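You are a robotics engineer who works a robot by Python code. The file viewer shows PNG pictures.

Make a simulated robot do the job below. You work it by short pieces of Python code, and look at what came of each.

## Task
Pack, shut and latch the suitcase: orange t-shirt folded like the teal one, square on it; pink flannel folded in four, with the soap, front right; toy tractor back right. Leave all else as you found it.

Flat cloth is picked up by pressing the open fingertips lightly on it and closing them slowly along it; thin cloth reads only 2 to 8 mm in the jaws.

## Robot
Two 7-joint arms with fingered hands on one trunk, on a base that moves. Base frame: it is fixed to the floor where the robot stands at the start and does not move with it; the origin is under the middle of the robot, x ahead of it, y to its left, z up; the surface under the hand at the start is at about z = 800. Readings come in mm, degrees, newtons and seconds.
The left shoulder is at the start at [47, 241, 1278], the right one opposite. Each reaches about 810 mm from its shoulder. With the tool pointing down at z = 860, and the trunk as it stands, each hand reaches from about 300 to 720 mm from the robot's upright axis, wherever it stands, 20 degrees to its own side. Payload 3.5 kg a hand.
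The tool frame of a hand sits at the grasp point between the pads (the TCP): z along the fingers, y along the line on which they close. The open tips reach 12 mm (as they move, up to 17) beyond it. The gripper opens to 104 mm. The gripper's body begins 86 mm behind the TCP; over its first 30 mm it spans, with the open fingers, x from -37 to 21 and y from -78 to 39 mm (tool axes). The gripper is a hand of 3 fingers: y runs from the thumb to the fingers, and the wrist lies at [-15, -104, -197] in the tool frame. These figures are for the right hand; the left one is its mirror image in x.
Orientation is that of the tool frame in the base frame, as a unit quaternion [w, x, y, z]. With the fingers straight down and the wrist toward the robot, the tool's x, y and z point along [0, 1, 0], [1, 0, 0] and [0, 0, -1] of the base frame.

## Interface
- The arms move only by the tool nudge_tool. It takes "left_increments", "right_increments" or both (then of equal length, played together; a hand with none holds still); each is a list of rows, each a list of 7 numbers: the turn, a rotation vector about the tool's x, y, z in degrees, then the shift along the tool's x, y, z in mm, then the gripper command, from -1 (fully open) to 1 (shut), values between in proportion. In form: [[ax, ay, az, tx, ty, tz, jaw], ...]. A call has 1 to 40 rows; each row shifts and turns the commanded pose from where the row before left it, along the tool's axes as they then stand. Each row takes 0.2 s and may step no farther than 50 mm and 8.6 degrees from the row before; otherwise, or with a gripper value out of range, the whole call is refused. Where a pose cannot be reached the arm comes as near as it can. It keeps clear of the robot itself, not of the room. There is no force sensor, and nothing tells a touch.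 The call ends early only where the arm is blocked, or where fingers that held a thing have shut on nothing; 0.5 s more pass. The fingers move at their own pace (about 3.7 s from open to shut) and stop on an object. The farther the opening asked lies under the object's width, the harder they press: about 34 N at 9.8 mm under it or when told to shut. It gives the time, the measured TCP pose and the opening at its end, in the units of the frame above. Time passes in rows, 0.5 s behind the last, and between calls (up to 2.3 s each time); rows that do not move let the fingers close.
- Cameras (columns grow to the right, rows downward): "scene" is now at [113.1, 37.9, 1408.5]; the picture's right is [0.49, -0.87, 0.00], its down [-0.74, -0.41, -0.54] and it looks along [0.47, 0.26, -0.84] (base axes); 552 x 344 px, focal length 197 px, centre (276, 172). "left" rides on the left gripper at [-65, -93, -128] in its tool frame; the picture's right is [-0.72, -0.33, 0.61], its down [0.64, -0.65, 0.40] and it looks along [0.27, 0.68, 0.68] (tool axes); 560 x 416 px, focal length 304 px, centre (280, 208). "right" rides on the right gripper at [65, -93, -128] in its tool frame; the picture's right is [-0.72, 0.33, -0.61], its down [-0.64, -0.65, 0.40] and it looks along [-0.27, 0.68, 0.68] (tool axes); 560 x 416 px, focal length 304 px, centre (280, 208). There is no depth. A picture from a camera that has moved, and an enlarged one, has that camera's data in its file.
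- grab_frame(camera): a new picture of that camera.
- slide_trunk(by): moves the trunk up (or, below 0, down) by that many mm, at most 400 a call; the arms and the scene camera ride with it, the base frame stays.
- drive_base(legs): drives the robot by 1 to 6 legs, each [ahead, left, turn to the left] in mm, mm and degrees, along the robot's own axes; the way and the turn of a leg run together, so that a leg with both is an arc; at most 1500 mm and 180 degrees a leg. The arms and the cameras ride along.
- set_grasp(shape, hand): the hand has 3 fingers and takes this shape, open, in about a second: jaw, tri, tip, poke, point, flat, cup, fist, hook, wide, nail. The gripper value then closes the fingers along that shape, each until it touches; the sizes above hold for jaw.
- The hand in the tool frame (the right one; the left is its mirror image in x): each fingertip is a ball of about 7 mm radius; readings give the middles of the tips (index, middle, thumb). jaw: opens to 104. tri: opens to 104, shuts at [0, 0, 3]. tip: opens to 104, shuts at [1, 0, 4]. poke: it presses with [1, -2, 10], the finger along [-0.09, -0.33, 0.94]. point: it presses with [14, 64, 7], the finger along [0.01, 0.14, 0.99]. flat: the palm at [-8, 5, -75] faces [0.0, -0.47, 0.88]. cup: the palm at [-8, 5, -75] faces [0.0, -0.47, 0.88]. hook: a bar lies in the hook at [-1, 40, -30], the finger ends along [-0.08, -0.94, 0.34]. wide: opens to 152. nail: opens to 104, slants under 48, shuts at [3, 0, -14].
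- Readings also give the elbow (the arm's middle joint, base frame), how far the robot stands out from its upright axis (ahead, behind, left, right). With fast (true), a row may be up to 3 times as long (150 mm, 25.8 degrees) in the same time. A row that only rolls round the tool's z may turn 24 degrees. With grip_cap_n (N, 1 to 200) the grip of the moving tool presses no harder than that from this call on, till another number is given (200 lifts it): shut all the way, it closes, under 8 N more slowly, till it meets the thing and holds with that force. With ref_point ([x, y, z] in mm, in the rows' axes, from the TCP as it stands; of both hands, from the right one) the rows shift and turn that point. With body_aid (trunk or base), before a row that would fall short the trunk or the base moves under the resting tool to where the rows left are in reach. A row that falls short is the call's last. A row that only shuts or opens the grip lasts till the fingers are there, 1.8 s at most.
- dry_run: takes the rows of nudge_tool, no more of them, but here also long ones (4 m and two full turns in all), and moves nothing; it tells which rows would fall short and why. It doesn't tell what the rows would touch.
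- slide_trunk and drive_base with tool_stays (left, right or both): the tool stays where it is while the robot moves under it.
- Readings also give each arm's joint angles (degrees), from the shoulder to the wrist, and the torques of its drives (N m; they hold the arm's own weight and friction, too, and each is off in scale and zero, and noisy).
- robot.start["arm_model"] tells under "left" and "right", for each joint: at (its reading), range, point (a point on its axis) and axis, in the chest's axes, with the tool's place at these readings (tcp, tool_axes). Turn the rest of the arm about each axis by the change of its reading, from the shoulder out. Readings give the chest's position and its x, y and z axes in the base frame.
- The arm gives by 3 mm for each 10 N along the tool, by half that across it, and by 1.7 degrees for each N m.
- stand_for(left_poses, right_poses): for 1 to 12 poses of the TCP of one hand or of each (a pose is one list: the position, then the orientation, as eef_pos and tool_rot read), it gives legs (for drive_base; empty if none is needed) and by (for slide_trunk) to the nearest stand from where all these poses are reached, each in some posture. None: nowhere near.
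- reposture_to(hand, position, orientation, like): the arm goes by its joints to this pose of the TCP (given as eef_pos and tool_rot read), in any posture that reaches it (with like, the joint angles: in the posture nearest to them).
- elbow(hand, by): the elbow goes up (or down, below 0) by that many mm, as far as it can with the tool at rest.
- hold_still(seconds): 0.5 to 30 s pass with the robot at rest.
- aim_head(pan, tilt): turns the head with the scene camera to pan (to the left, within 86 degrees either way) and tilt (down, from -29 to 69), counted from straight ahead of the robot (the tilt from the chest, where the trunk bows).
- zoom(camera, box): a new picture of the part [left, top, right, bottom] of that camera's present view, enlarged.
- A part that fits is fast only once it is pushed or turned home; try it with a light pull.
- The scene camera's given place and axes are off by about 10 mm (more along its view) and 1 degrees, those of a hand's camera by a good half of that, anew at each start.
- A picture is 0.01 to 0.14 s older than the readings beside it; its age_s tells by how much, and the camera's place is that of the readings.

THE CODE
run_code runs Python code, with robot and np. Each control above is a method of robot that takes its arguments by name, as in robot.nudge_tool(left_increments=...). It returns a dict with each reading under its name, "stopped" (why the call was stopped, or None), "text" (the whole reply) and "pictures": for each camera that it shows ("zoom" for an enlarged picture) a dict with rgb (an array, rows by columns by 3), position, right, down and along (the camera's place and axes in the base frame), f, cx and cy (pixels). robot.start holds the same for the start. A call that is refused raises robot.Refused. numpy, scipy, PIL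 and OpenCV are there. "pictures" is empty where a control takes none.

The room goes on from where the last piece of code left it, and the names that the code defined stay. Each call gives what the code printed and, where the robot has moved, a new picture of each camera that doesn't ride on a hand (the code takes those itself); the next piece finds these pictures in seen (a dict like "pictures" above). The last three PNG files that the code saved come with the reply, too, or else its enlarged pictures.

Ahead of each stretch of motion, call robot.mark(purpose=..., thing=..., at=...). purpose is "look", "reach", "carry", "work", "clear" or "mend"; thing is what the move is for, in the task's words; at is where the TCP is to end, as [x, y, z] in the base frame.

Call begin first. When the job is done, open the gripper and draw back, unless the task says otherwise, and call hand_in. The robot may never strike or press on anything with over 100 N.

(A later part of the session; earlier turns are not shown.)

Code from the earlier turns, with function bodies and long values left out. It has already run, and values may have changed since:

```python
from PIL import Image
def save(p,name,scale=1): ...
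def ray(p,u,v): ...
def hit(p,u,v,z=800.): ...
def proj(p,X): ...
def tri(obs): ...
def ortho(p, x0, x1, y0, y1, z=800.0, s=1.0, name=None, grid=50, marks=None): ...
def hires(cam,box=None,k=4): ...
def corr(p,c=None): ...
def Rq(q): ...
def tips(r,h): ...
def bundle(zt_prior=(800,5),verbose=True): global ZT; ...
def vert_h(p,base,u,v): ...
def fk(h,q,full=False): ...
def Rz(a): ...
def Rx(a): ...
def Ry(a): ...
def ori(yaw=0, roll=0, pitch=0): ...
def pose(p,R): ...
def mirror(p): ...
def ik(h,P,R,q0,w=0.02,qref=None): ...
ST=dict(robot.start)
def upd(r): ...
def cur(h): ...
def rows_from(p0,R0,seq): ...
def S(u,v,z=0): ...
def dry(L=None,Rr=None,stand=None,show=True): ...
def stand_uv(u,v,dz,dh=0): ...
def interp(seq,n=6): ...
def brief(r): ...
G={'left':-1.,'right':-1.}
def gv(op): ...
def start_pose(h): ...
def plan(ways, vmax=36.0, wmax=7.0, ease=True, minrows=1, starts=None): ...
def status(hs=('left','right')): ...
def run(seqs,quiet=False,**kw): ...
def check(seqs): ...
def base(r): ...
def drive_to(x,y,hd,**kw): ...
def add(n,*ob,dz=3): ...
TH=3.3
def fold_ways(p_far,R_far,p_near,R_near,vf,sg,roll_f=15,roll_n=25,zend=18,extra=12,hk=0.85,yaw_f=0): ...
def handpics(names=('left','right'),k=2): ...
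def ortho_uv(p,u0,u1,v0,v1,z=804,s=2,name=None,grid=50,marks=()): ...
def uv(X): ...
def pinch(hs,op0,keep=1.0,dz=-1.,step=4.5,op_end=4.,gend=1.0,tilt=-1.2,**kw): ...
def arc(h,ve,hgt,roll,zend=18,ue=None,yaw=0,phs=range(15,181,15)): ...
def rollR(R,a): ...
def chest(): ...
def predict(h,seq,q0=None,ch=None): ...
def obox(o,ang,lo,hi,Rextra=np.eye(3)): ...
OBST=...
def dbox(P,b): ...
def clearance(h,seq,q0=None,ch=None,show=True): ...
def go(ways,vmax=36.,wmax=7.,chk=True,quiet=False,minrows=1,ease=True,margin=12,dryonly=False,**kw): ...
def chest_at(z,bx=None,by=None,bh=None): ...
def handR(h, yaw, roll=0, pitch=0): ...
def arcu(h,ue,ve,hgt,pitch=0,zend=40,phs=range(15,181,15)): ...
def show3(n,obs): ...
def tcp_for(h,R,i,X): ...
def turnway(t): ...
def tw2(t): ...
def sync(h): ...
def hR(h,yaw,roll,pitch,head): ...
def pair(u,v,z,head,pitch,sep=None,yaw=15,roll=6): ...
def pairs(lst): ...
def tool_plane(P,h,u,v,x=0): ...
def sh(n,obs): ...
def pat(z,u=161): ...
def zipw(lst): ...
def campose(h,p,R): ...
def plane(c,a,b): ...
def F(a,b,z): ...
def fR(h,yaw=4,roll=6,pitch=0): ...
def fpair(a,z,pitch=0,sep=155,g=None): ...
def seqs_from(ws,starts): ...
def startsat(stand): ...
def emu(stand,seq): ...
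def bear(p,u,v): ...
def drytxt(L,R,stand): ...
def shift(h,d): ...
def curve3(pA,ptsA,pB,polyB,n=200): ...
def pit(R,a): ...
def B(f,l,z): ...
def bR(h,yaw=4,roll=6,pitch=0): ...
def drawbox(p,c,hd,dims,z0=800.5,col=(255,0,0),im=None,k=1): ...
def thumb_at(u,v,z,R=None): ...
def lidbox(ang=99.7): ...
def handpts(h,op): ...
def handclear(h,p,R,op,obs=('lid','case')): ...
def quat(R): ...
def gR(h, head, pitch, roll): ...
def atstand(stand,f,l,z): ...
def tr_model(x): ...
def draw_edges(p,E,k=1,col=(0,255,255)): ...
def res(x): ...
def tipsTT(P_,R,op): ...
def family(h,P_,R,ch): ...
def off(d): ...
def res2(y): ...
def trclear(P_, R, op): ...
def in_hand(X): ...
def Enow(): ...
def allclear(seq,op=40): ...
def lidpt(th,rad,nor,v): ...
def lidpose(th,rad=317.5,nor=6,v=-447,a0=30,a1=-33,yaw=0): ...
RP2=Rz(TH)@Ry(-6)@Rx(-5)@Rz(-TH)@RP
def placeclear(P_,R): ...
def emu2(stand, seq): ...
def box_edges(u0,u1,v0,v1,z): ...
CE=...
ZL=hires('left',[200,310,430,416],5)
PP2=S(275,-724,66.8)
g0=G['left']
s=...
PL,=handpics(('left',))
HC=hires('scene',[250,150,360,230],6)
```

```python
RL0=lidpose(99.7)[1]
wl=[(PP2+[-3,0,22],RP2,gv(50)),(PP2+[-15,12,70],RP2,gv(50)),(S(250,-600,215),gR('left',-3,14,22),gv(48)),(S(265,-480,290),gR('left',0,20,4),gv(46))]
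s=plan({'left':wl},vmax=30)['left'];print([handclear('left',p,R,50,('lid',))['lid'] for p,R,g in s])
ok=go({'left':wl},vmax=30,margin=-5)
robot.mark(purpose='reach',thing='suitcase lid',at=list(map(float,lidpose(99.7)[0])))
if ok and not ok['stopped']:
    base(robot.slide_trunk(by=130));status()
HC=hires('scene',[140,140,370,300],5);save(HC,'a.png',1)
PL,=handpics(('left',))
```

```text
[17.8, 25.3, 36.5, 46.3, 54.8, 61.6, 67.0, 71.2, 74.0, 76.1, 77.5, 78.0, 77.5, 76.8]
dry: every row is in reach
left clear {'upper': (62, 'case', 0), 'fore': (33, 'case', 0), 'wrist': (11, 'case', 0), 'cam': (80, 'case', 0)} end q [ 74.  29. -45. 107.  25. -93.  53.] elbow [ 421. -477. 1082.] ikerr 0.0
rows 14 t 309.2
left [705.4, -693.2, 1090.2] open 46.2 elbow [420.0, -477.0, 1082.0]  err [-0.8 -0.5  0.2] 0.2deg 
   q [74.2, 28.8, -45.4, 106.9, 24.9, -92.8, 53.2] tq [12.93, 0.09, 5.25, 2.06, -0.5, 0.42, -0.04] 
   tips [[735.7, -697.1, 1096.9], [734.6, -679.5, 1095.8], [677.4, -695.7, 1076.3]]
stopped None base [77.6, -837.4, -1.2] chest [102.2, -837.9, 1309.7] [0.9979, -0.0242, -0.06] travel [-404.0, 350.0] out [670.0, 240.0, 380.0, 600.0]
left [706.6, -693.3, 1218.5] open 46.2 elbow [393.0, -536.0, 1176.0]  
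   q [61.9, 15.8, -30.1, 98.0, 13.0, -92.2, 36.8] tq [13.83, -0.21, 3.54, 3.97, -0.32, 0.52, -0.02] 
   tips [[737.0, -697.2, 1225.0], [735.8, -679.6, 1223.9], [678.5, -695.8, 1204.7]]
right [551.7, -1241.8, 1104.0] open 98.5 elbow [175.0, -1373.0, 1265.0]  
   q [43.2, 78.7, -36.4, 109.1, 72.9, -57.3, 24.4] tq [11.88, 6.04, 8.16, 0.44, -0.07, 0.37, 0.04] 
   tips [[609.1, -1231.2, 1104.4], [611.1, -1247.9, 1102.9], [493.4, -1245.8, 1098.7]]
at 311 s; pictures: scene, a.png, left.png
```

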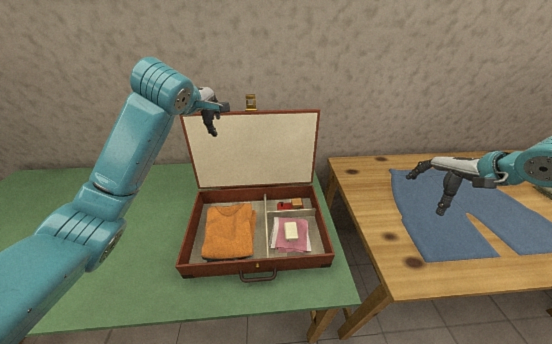

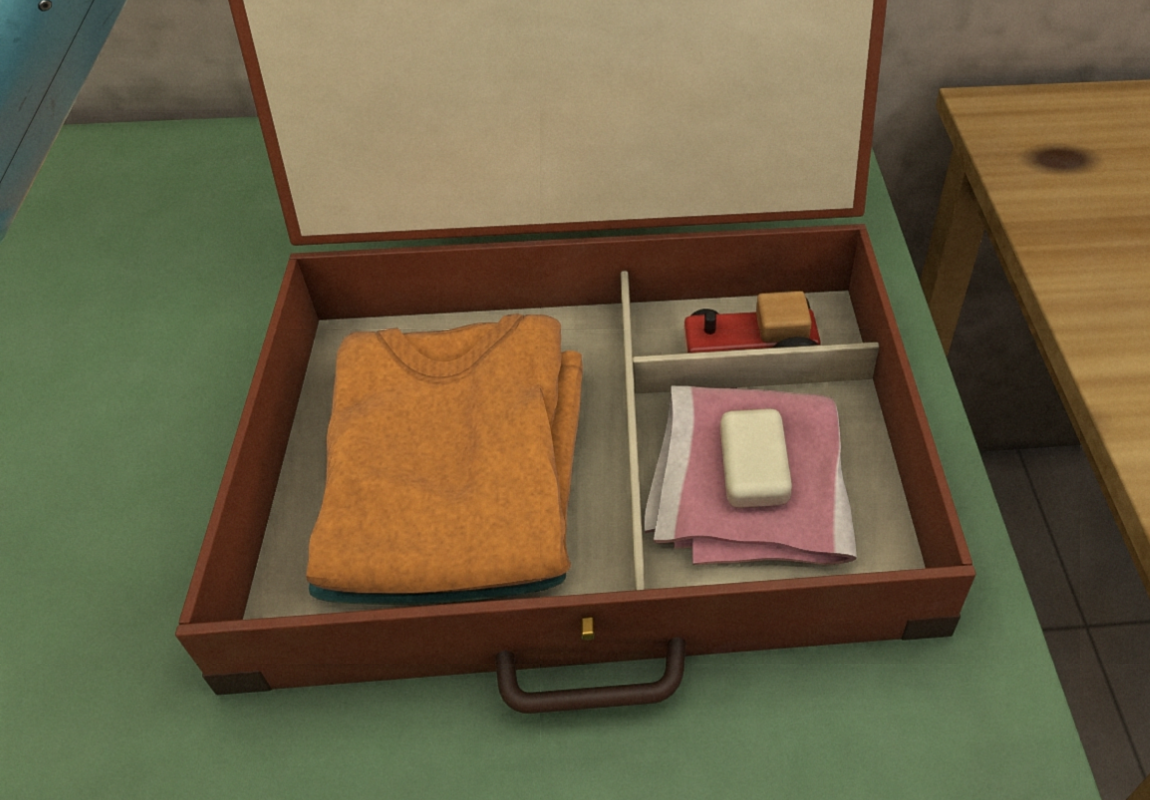

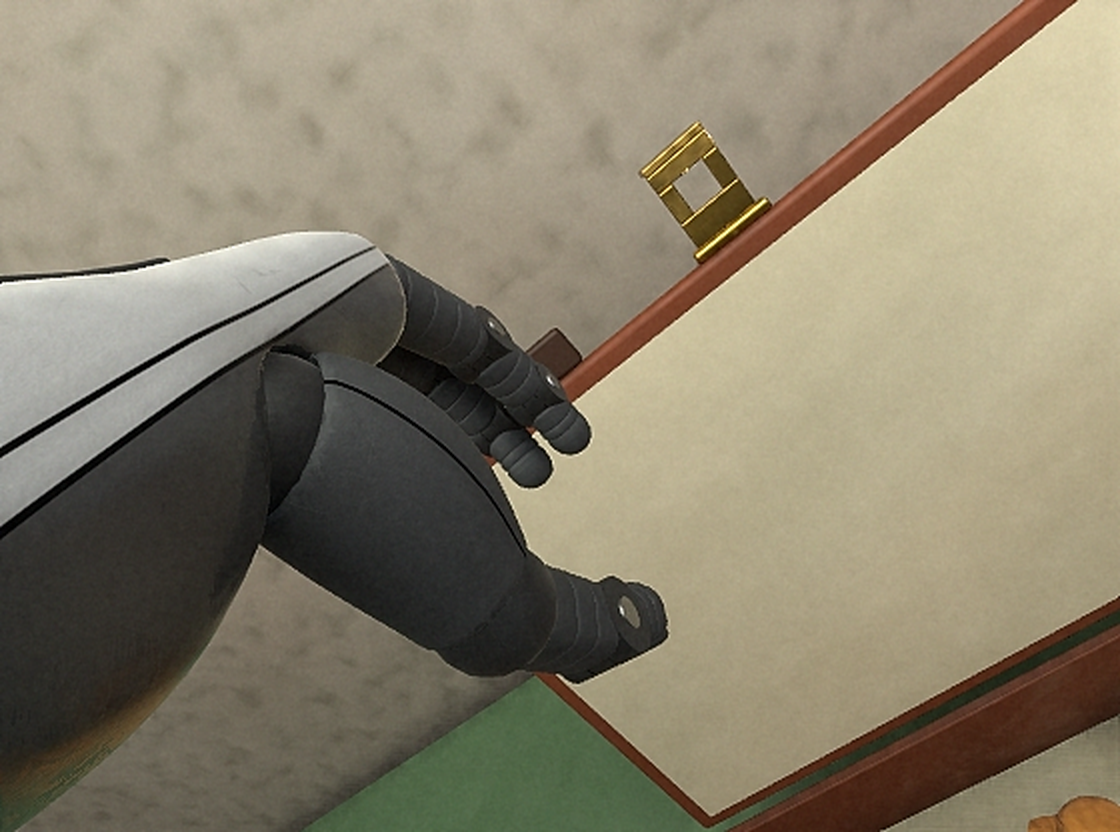

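```python
PLa=PL;sync('left')
go({'left':[(lidpt(99.7,352,-50,-452),lidpose(99.7)[1],gv(46)),(lidpt(99.7,346,2,-447),lidpose(99.7)[1],gv(46))]},vmax=24,margin=5)
def lid_edges(th,r0,r1,n0,n1,v0,v1):
    V=[lidpt(th,r,n,v) for n in(n0,n1) for r,v in((r0,v0),(r1,v0),(r1,v1),(r0,v1))]
    return [(V[i],V[j]) for i,j in[(0,1),(1,2),(2,3),(3,0),(4,5),(5,6),(6,7),(7,4),(0,4),(1,5),(2,6),(3,7)]]
LE=lambda th: lid_edges(th,4.5,312.5,-1.5,9,-337,-814.5)+lid_edges(th,312.5,334,2,9,-407,-486)
ZT=hires('left',[230,0,480,330],3);Image.fromarray(draw_edges(ZT,LE(99.7),1)).save('a.png');PL,=handpics(('left',))
```

```text
dry: every row is in reach
left clear {'upper': (245, 'case', 0), 'fore': (184, 'lid', 7), 'wrist': (117, 'lid', 7), 'cam': (142, 'lid', 7)} end q [ 82.   7. -31.  44.  15. -62.  22.] elbow [ 429. -581. 1275.] ikerr 0.0
rows 8 t 313.4
left [847.6, -651.0, 1230.6] open 46.2 elbow [428.0, -580.0, 1274.0]  err [-0.7  0.5  2.9] 0.6deg 
   q [82.1, 7.5, -30.1, 44.7, 14.9, -62.3, 21.5] tq [16.22, 0.22, 2.21, 5.12, -0.22, 0.59, 0.01] 
   tips [[877.9, -655.5, 1237.3], [876.7, -637.8, 1237.5], [819.7, -652.4, 1216.2]]
at 313 s; pictures: scene, a.png, left.png
```

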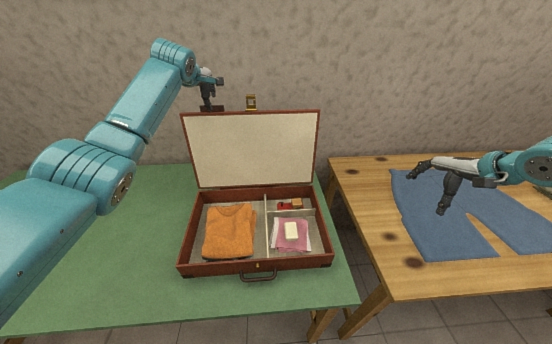

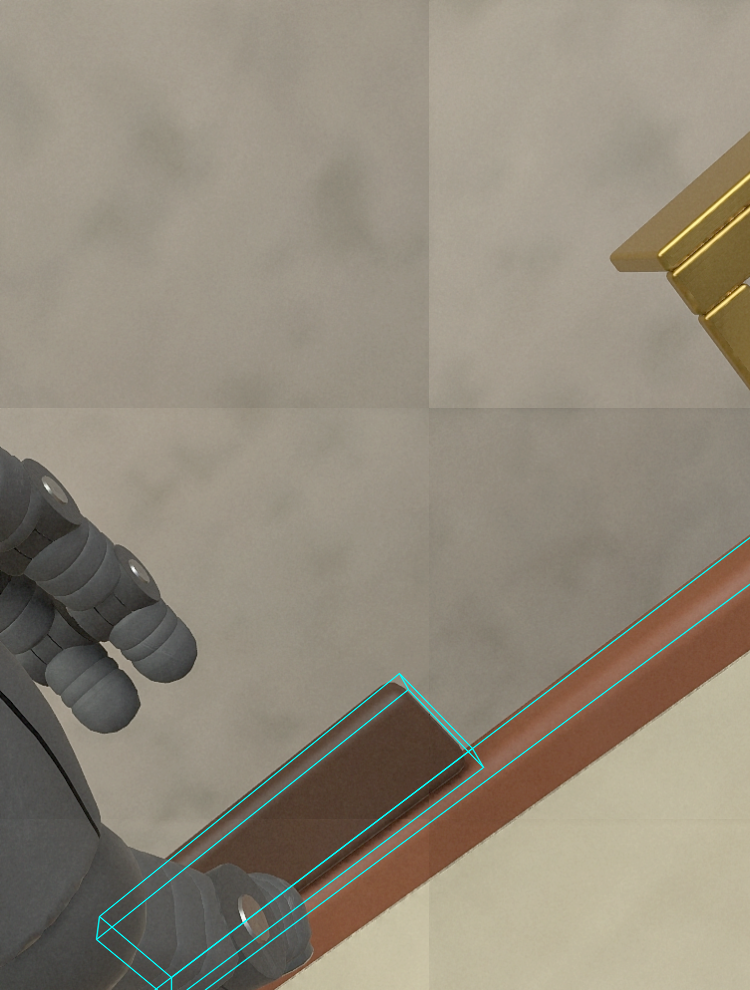

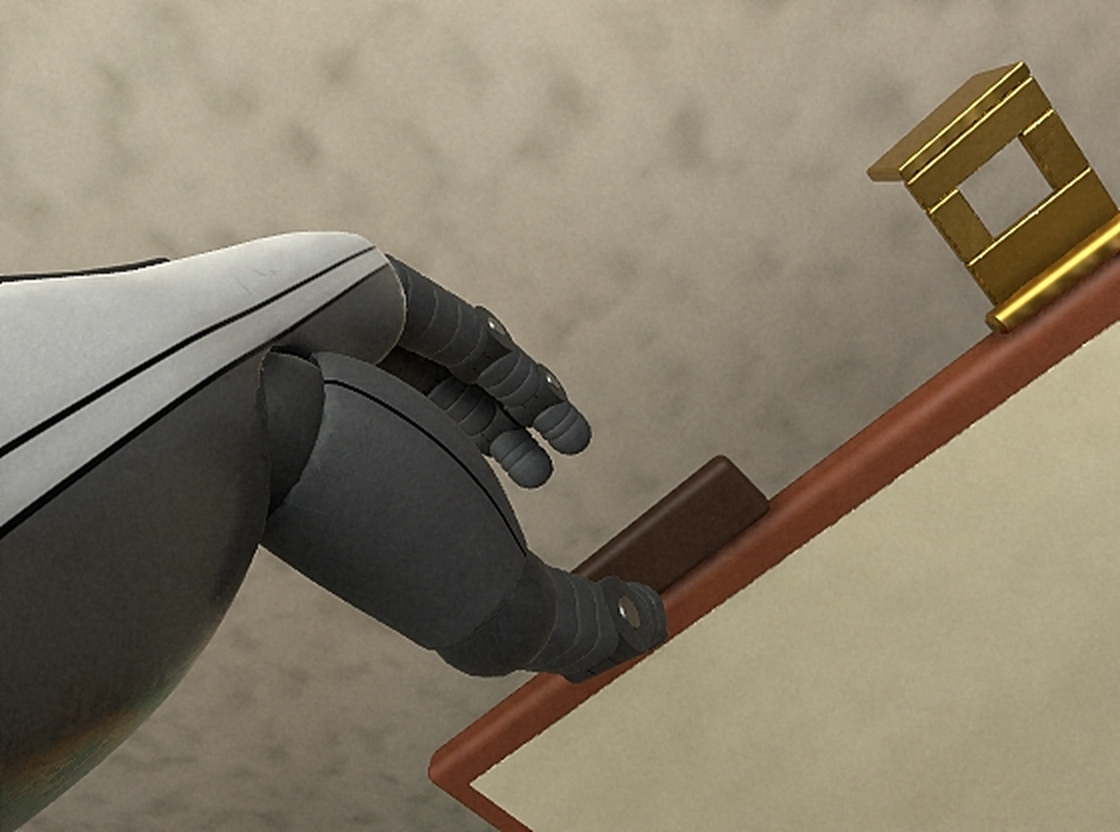

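```python
def lp(th): return lidpose(th,rad=318.5-1.0*th/99.7,nor=6.5-2.5*th/99.7)
R0=lp(99.7)[1]
s=[(lidpt(99.7,r_,n,-447),R0,gv(o)) for r_,n,o in((340,3,44),(331,4,41),(323,4,37),(318.5,4,32),(317.5,4,27),(317.5,4,23),(317.5,4,20))]
check({'left':s});run({'left':s},grip_cap_n=10);print(ST['left_fingertips'])
robot.mark(purpose='work',thing='suitcase lid',at=list(map(float,lp(0)[0])))
ths=[99,97.8,96,93.6,90.7,87.3,83.6,79.7,75.8,72,68.4,65.2,62.6,60.8,60]
s=[(*lp(t),gv(20)) for t in ths];sall=s+[(*lp(t),gv(20)) for t in np.linspace(57,0,20)]
OBL=OBST.pop('lid');ok=check({'left':sall});clearance('left',sall)
if ok: run({'left':s},grip_cap_n=10)
print(ST['left_fingertips'])
ZT=hires('left',[200,100,480,350],3);Image.fromarray(draw_edges(ZT,LE(60),1)).save('a.png')
```

```text
dry: every row is in reach
rows 7 t 316.0
left [845.2, -651.7, 1202.0] open 19.8 elbow [424.0, -576.0, 1252.0]  err [-0.3 -0.   2.7] 0.6deg 
   q [77.8, 8.4, -30.3, 48.1, 13.7, -61.2, 23.1] tq [16.43, -0.07, 2.44, 5.06, -0.18, 0.68, -0.04] 
   tips [[862.2, -656.7, 1204.1], [863.0, -639.7, 1204.3], [832.1, -652.7, 1194.5]]
[[-5.9, 16.3, 4.0], [11.0, 18.0, 4.4], [-0.3, -14.9, 2.3]]
dry: every row is in reach
left clear {'upper': (212, 'case', 11), 'fore': (101, 'table', 34), 'wrist': (79, 'table', 34), 'cam': (65, 'table', 34)} end q [ -5.  30. -54.  99. -95. -64. 115.] elbow [ 105. -464. 1038.] ikerr 0.0
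rows 15 t 320.1
left [633.7, -664.0, 1166.3] open 20.5 elbow [308.0, -478.0, 1097.0]  err [-0.1 -0.1  1.5] 0.2deg 
   q [38.5, 27.3, -32.5, 125.8, -4.2, -84.1, 43.5] tq [10.41, 1.03, 4.14, 3.2, -0.57, 0.69, -0.07] 
   tips [[650.1, -668.6, 1173.1], [649.0, -652.2, 1173.0], [620.9, -665.2, 1153.1]]
[[-5.6, 17.1, 3.7], [10.9, 16.9, 3.7], [-0.4, -18.1, 3.4]]
at 320 s; pictures: scene, a.png
```

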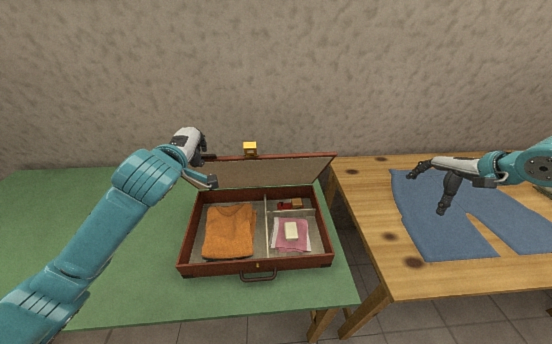

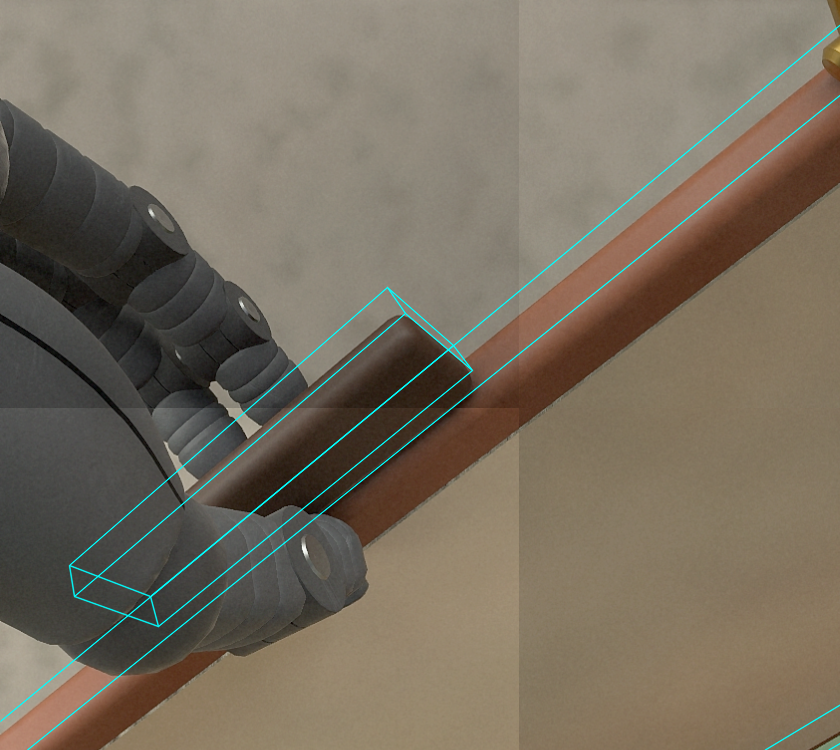

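```python
ths=[59.2,57.5,55,51.8,48.2,44.4,40.4,36.4,32.4,28.4,24.5,20.8,17.3,14,11.1,8.7,6.8,5.6,5]
s=[(*lp(t),gv(20)) for t in ths]
if check({'left':s}): run({'left':s},grip_cap_n=10)
print(ST['left_fingertips'],[(uv(t).round(1),round(t[2],1)) for t in tips(ST,'left')])
ZT=hires('left',[200,60,560,380],2);Image.fromarray(draw_edges(ZT,LE(5),1.3)).save('a.png')
HC=hires('scene',[160,200,350,310],6);save(HC,'b.png',1)
```

```text
dry: every row is in reach
rows 19 t 324.3
left [474.2, -672.9, 920.9] open 20.5 elbow [100.0, -457.0, 1042.0]  err [ 2.2  0.3 -0.2] 0.5deg 
   q [-7.1, 31.9, -51.1, 107.3, -90.3, -61.1, 108.2] tq [2.56, 1.88, 2.03, 5.86, -0.87, -0.36, -0.02] 
   tips [[487.2, -677.7, 932.9], [486.1, -661.2, 932.7], [466.6, -673.4, 903.9]]
[[-5.6, 17.1, 3.7], [10.9, 16.9, 3.7], [0.0, -18.3, 3.3]] [(array([  47.3, -452.3]), np.float64(932.9)), (array([  47.1, -435.8]), np.float64(932.7)), (array([  26.9, -446.9]), np.float64(903.9))]
at 324 s; pictures: scene, a.png, b.png
```

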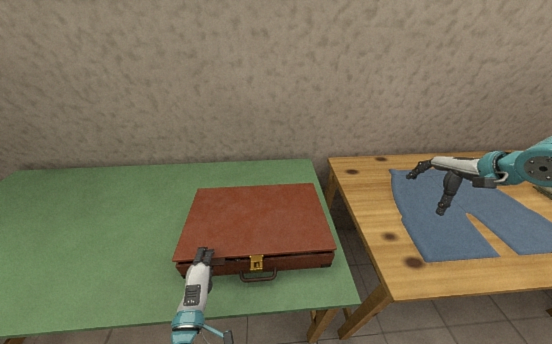

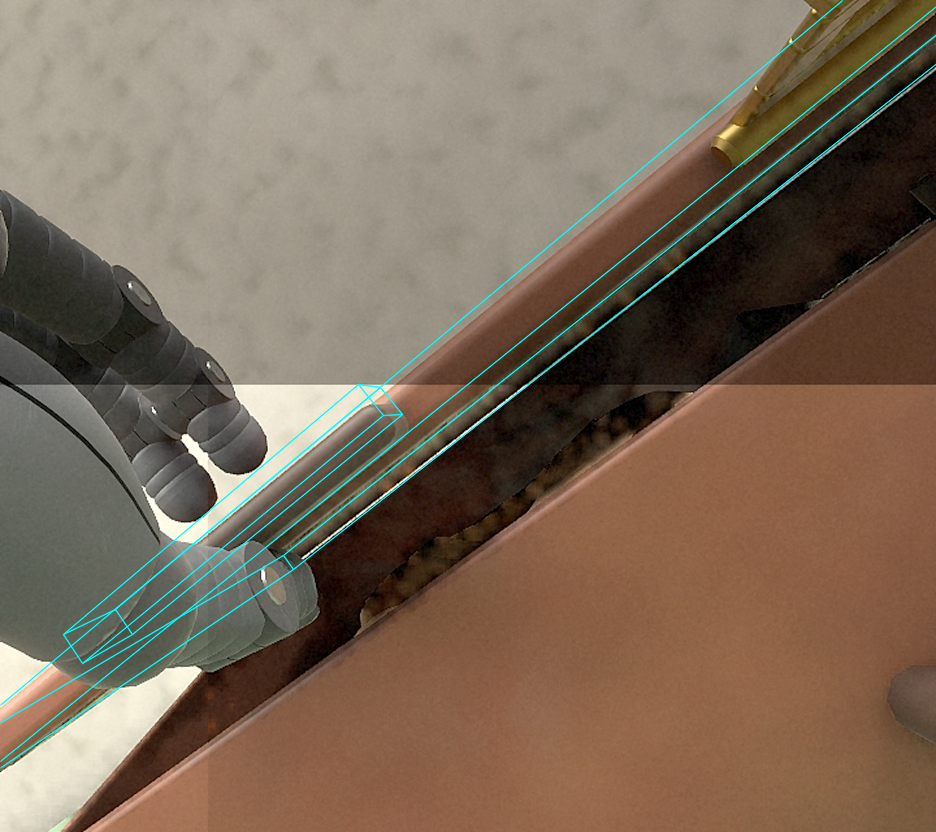

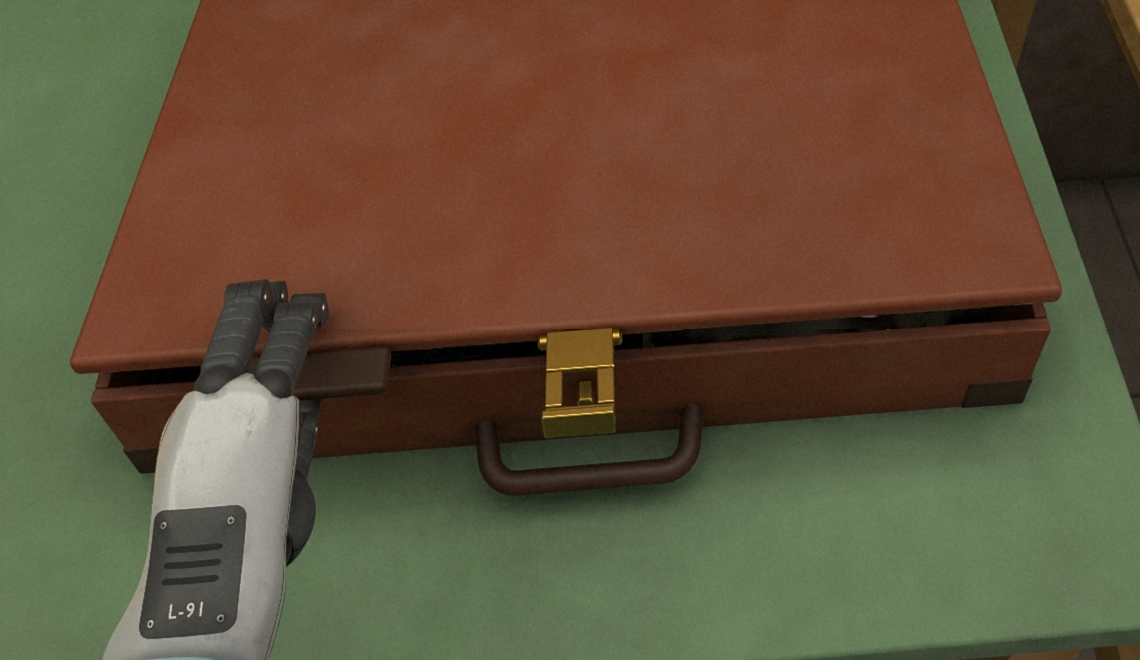

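```python
R_end=lp(0)[1]
s=[(lidpt(t,r_,n,-447),lp(t)[1],gv(20)) for t,r_,n in((4.3,320,6.4),(3.2,321,6.4),(2.1,321.5,6.4),(1.1,321.5,6.2),(0.3,321.5,6),(0,321.5,5))]
if check({'left':s}): run({'left':s},grip_cap_n=10)
robot.mark(purpose='clear',thing='suitcase lid',at=list(map(float,lidpt(0,362,6,-450))))
s=[(lidpt(0,r_,n,v),R_end,gv(o)) for r_,n,v,o in((326,5,-447,24),(336,5,-447,30),(349,6,-448,36),(359,8,-450,42),(363,10,-452,46))]
if check({'left':s}): run({'left':s})
OBST['lid']=lidbox(0)
PL,=handpics(('left',));ZT=hires('left',[340,0,560,240],4);save(ZT,'a.png',1)
HC=hires('scene',[160,200,350,310],6);save(HC,'b.png',1)
```

```text
dry: every row is in reach
rows 6 t 326.0
left [469.5, -673.7, 892.1] open 21.2 elbow [103.0, -468.0, 1036.0]  err [ 2.3 -0.2  0.1] 0.3deg 
   q [-6.1, 29.7, -53.1, 98.6, -96.3, -63.4, 115.9] tq [1.3, 1.95, 1.54, 5.1, -0.36, -0.24, -0.07] 
   tips [[483.0, -678.1, 905.1], [481.1, -662.1, 904.3], [462.6, -673.9, 875.5]]
dry: every row is in reach
rows 5 t 327.5
left [428.5, -681.0, 896.8] open 45.5 elbow [82.0, -462.0, 1041.0]  err [ 2.5 -0.1 -0.2] 0.3deg 
   q [-10.2, 31.0, -56.2, 102.5, -98.8, -67.9, 114.4] tq [0.5, 1.36, 1.4, 5.36, -0.59, -0.37, -0.06] 
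   tips [[448.7, -685.7, 919.9], [446.5, -669.1, 920.1], [413.8, -681.3, 869.7]]
at 327 s; pictures: scene, left.png, a.png, b.png
```

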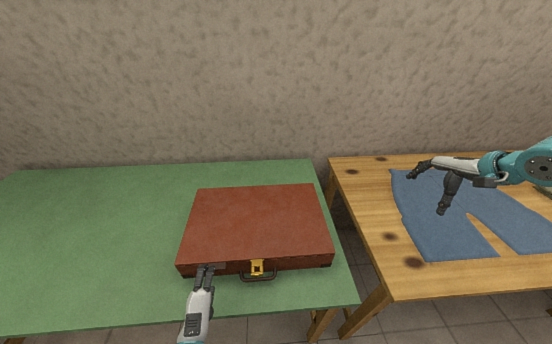

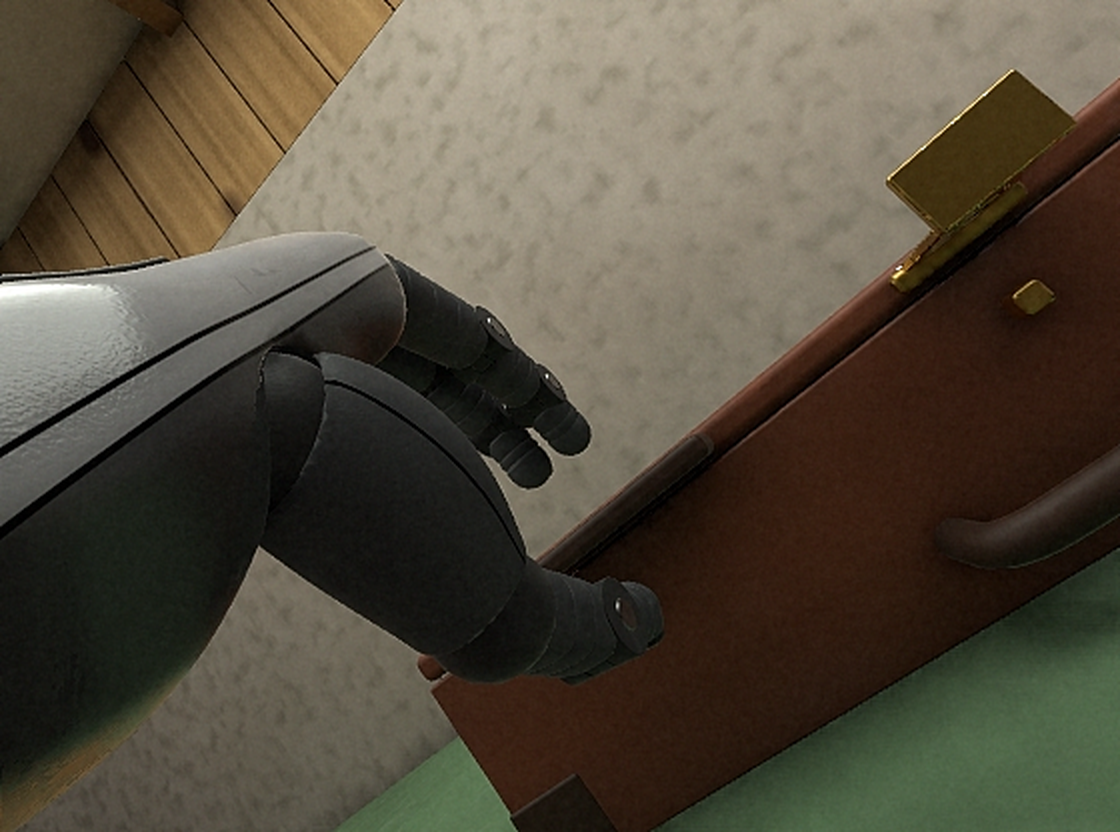

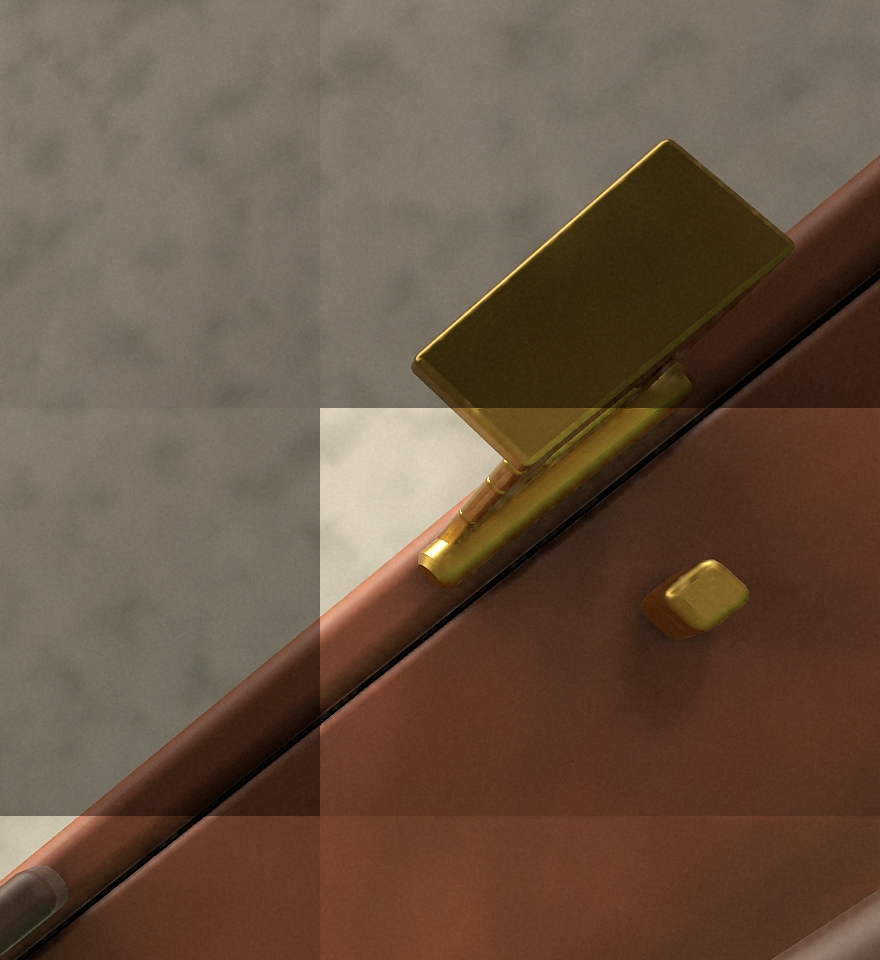

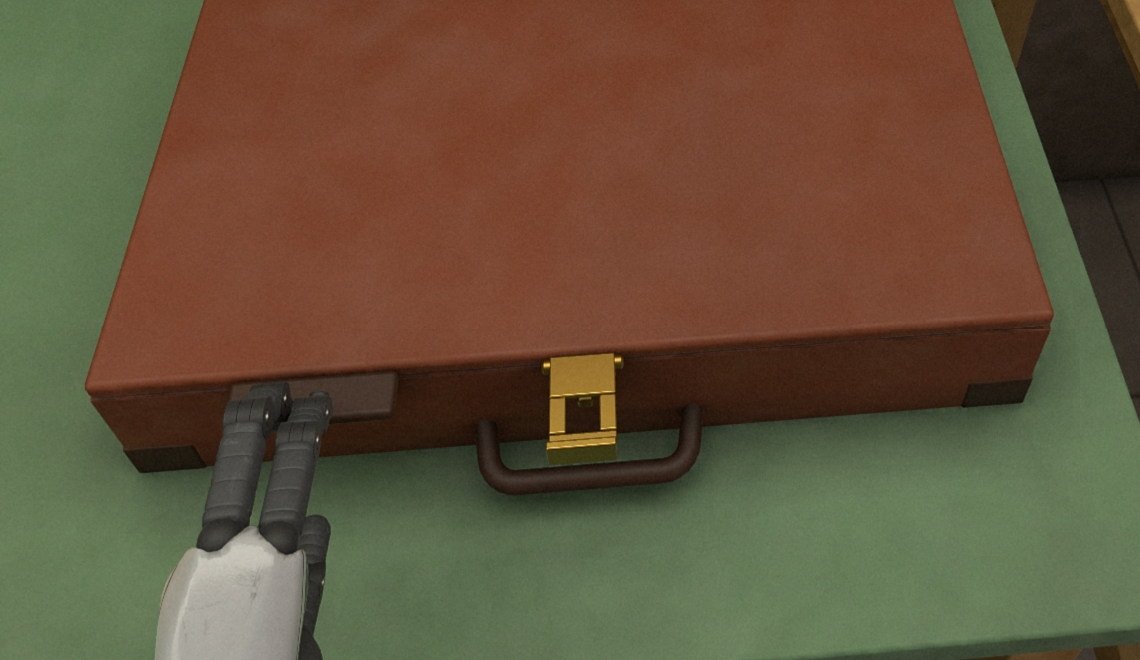

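```python
for n,a,b in(('lip top L',(414,364),(547,445)),('lip top R',(668,141),(616,441)),('lip bot L',(522,469),(549,463)),('lip bot R',(793,245),(617,459)),('pin L',(430,571),(542,368)),('pin R',(686,377),(622,362)),('stud end',(710,598),(586,402))):
    sh(n,[(ZT,*a),(HC,*b)])
sh('handle L root',[(PL,950/2,535/2),(HC,486,424)])
print('handle bar',[uv(hit(corr(HC),590,476,z)).round(1) for z in(835,840,845)])
```

```text
lip top L [ 434.8 -789.7  911.1] uv [ -11.6 -561.2] [[2.0, -1.4], [-0.5, -0.2]]
lip top R [ 436.  -821.2  910.9] uv [ -12.1 -592.7] [[0.8, -0.6], [-0.2, -0.1]]
lip bot L [ 433.7 -789.3  894. ] uv [ -12.6 -560.7] [[3.7, -2.2], [-0.8, -0.3]]
lip bot R [ 435.  -820.9  893.9] uv [ -13.2 -592.4] [[3.0, -1.9], [-0.5, -0.3]]
pin L [ 478.3 -782.8  893.2] uv [  32.3 -556.8] [[0.5, -0.3], [-0.2, -0.0]]
pin R [ 481.4 -822.3  891.4] uv [  33.1 -596.4] [[-1.3, 0.8], [0.3, 0.1]]
stud end [ 473.1 -803.1  866.9] uv [  25.9 -576.7] [[2.7, -1.3], [-0.6, -0.2]]
handle L root [ 479.7 -747.2  827.5] uv [  35.8 -521.3] [[1.6, -0.7], [-1.7, -0.2]]
handle bar [array([   2.7, -577.2]), array([   0.8, -577.4]), array([  -1.1, -577.7])]
at 327 s; pictures: none, as the robot has not moved
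```

```python
TL_OPEN=np.array([-0.2,-59.3,1.2])
def hasp_pt(ph,a,b,v=-567.7):
    t=np.radians(ph);return S(32.7-a*np.cos(t)-b*np.sin(t),v,92.3-a*np.sin(t)+b*np.cos(t))
def hasp_pose(ph,a=None,b=12.,yaw=4,roll=3):
    if a is None: a=np.interp(ph,[0,40],[29,34.3])
    R=handR('left',yaw,roll,np.interp(ph,[0,95],[16,43]));return hasp_pt(ph,a,b)-R@TL_OPEN,R
sync('left')
p0,R0=hasp_pose(0,29,30)
wl=[(S(5,-470,135),handR('left',2,1,44),gv(70)),(p0+Rz(TH)@[-12,22,16],handR('left',4,3,24),-1),(p0,R0,-1)]
s1=plan({'left':wl},vmax=20)['left']
s2=[(*hasp_pose(0,29,b),-1) for b in(22,15)]+[(*hasp_pose(ph),-1) for ph in(3,10,19,29,39,49,59,68,76,83,88,92)]
check({'left':s1+s2});clearance('left',s1+s2)
OBST['hasp']=obox(S(0,0,0),TH,(-13,-593,93),(33,-560,111));OBST['tab']=obox(S(0,0,0),TH,(14,-486,88),(37,-407,96))
print([min(handclear('left',p,R,(1-g)*52,('lid','hasp','tab')).values()) for p,R,g in s1])
print([handclear('left',p,R,104,('lid',))['lid'] for p,R,g in s2]);OBST.pop('hasp');OBST.pop('tab');
```

```text
dry: every row is in reach
left clear {'upper': (201, 'table', 10), 'fore': (128, 'table', 24), 'wrist': (71, 'lid', 24), 'cam': (100, 'table', 24)} end q [  7.  16. -59. 100. -67. -59.  85.] elbow [ 161. -537. 1013.] ikerr 0.0
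[24.6, 31.7, 31.2, 30.2, 29.8, 34.6, 32.7, 20.8, 12.7, 5.8, 2.3]
[29.5, 26.8, 26.7, 28.2, 29.9, 29.1, 27.7, 27.1, 27.0, 26.2, 24.1, 22.3, 21.0, 19.5]
at 327 s; pictures: scene
```

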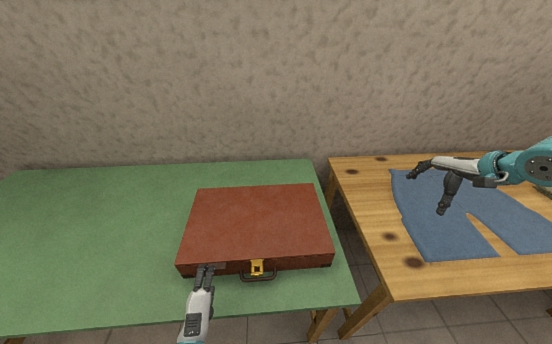

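```python
robot.mark(purpose='reach',thing='suitcase latch',at=list(map(float,p0)))
run({'left':s1},grip_cap_n=40)
t=tips(ST,'left')[2];print(uv(t),t[2],'wanted',uv(hasp_pt(0,29,30)),hasp_pt(0,29,30)[2],ST['left_fingertips'])
PL,=handpics(('left',));HC=hires('scene',[210,220,310,300],6);save(HC,'b.png',1.5)
```

```text
rows 11 t 330.1
left [507.0, -795.9, 940.0] open 103.0 elbow [190.0, -560.0, 1015.0]  err [-0.1  0.1  0.2] 0.2deg 
   q [11.5, 11.4, -47.1, 117.0, -24.8, -77.2, 49.6] tq [5.97, -2.59, 1.82, 5.42, -0.41, 0.41, -0.09] 
   tips [[562.5, -802.5, 952.7], [566.0, -785.8, 951.7], [451.3, -795.8, 921.4]]
[   4.56515979 -568.16736187] 921.4060811087875 wanted [   3.7 -567.7] 922.3 [[-5.7, 56.9, 3.4], [11.2, 59.8, 4.6], [-0.6, -58.7, 2.5]]
at 330 s; pictures: scene, left.png, b.png
```

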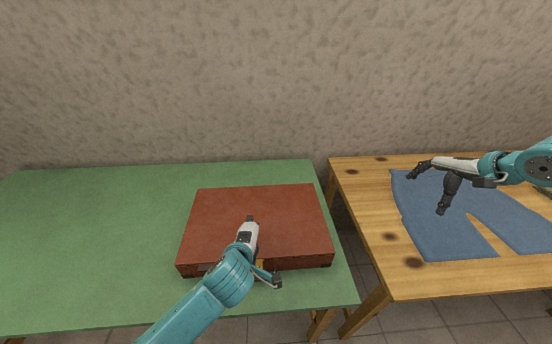

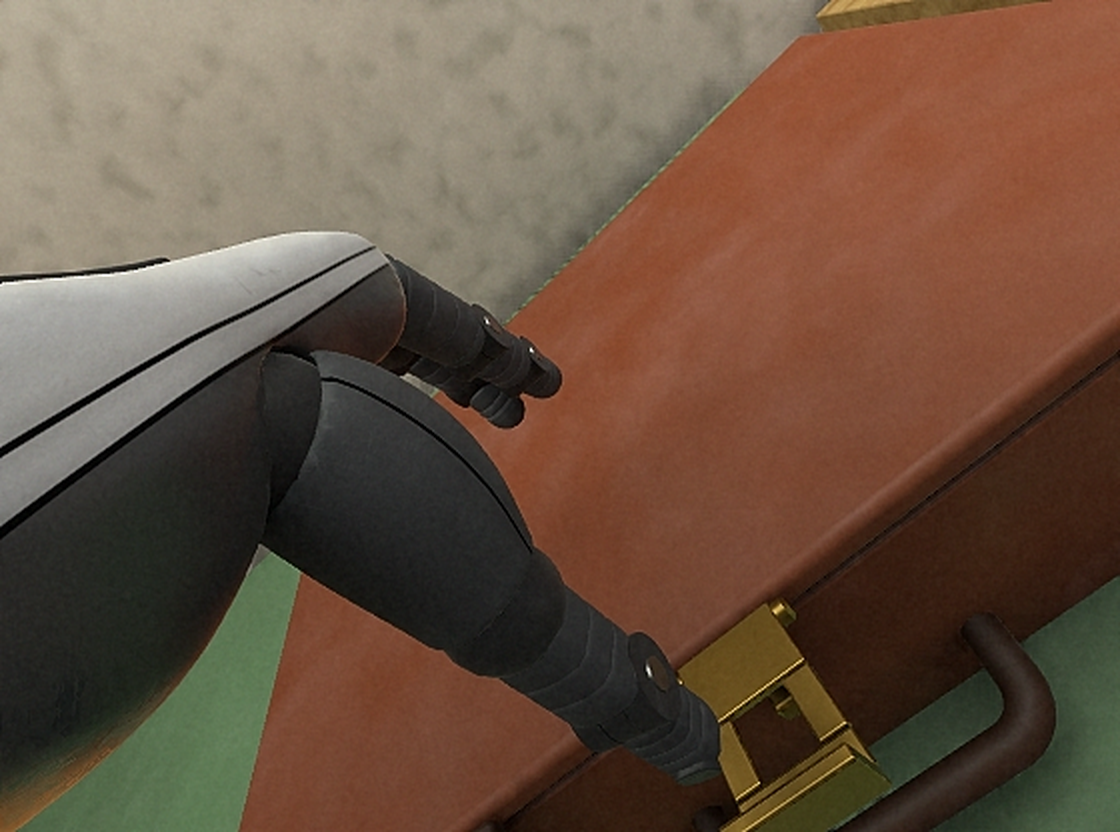

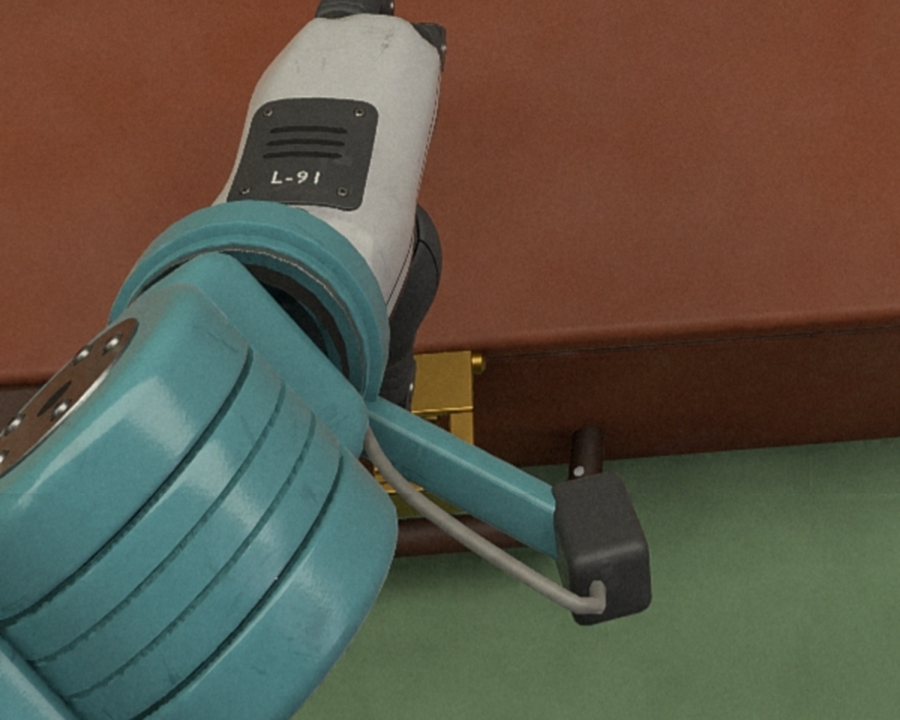

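```python
robot.mark(purpose='work',thing='suitcase latch',at=list(map(float,hasp_pose(92)[0])))
TL_OPEN=np.array([-0.5,-58.8,2.3])
s2=[(*hasp_pose(0,29,b),-1) for b in(25,19,14)]+[(*hasp_pose(ph),-1) for ph in(3,10,19,28,37,46,54,60,65)]
run({'left':s2},grip_cap_n=40)
t=tips(ST,'left')[2];print(uv(t),t[2],'wanted',uv(hasp_pt(65,34.3,12)),hasp_pt(65,34.3,12)[2],ST['left_fingertips'])
def hasp_edges(ph):
    E=[]
    for a0,a1,b0,b1,v0,v1 in((0,45.3,1.5,4.5,-561,-592.5),(42.3,45.3,4.5,18.7,-561,-592.5),(16,33,4.5,4.5,-568.2,-585.2)):
        V=[hasp_pt(ph,a,b,v) for b in(b0,b1) for a,v in((a0,v0),(a1,v0),(a1,v1),(a0,v1))];E+=[(V[i],V[j]) for i,j in[(0,1),(1,2),(2,3),(3,0),(4,5),(5,6),(6,7),(7,4),(0,4),(1,5),(2,6),(3,7)]]
    return E
ZH=hires('left',[290,290,430,416],4);Image.fromarray(np.hstack([draw_edges(ZH,[],1),draw_edges(ZH,hasp_edges(65),1)])).save('a.png')
```

```text
rows 12 t 332.9
left [501.1, -795.7, 902.7] open 99.0 elbow [145.0, -544.0, 1011.0]  err [-0.1  0.2  1.3] 0.2deg 
   q [3.3, 14.8, -53.2, 107.0, -55.9, -58.5, 72.1] tq [1.91, -0.97, 0.18, 4.59, 0.25, 0.04, -0.11] 
   tips [[549.8, -802.7, 932.0], [553.4, -785.9, 932.5], [453.9, -794.9, 868.4]]
[   7.2527203  -567.46766581] 868.4351425204994 wanted [   7.32850018 -567.7       ] 866.2850620455313 [[-5.7, 56.9, 3.4], [11.2, 59.8, 4.6], [-0.4, -58.3, 1.7]]
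at 333 s; pictures: scene, a.png
```

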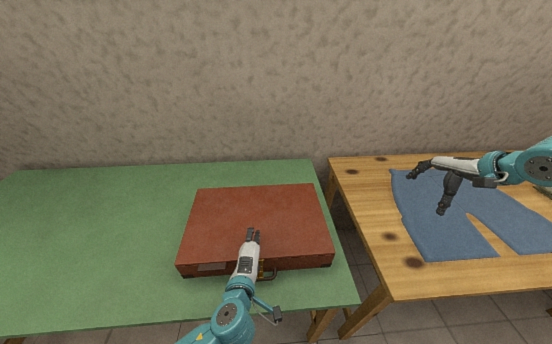

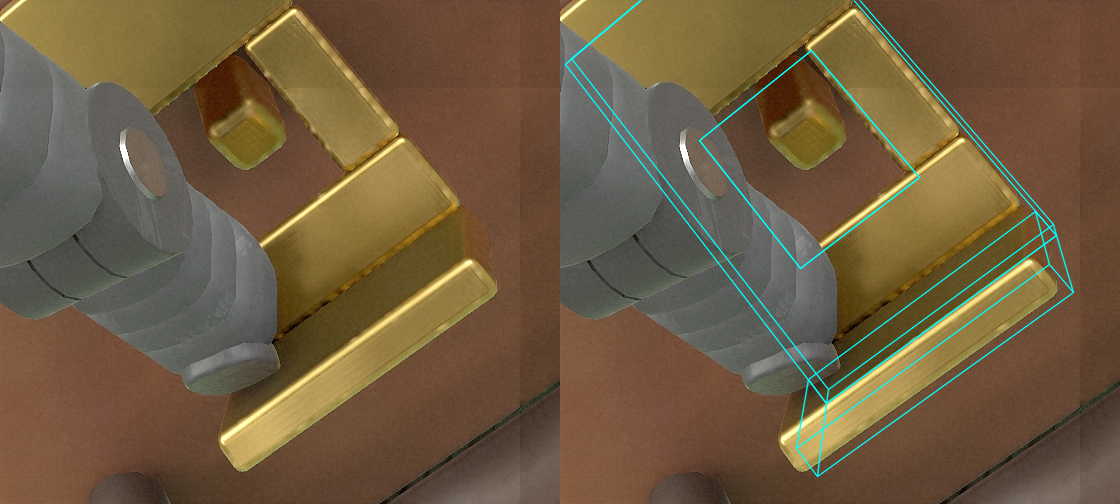

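```python
s3=[(*hasp_pose(ph,33.2,v_b),-1) for ph,v_b in((69,12),(75,12),(81,12),(86,12),(90,12),(93,12))]
run({'left':s3},grip_cap_n=40)
t=tips(ST,'left')[2];print(uv(t),t[2],'wanted',uv(hasp_pt(93,33.2,12)),hasp_pt(93,33.2,12)[2],ST['left_fingertips'])
ZH=hires('left',[290,290,430,416],4);Image.fromarray(np.hstack([draw_edges(ZH,[],1),draw_edges(ZH,hasp_edges(90),1)])).save('a.png')
PL,=handpics(('left',))
```

```text
rows 6 t 334.6
left [510.5, -795.8, 900.7] open 101.0 elbow [145.0, -545.0, 1011.0]  err [-0.5 -0.5  0.9] 0.3deg 
   q [3.3, 14.7, -54.5, 100.9, -69.3, -55.2, 83.3] tq [1.74, -1.36, 0.38, 4.62, -0.1, -0.12, -0.1] 
   tips [[554.7, -803.4, 936.4], [558.2, -786.6, 937.6], [464.8, -794.9, 859.3]]
[  18.1054313  -568.11088284] 859.2649844788027 wanted [  22.45399933 -567.7       ] 858.5174679712328 [[-5.7, 56.9, 3.4], [11.2, 59.8, 4.6], [-1.1, -61.7, -0.1]]
at 335 s; pictures: scene, a.png, left.png
```

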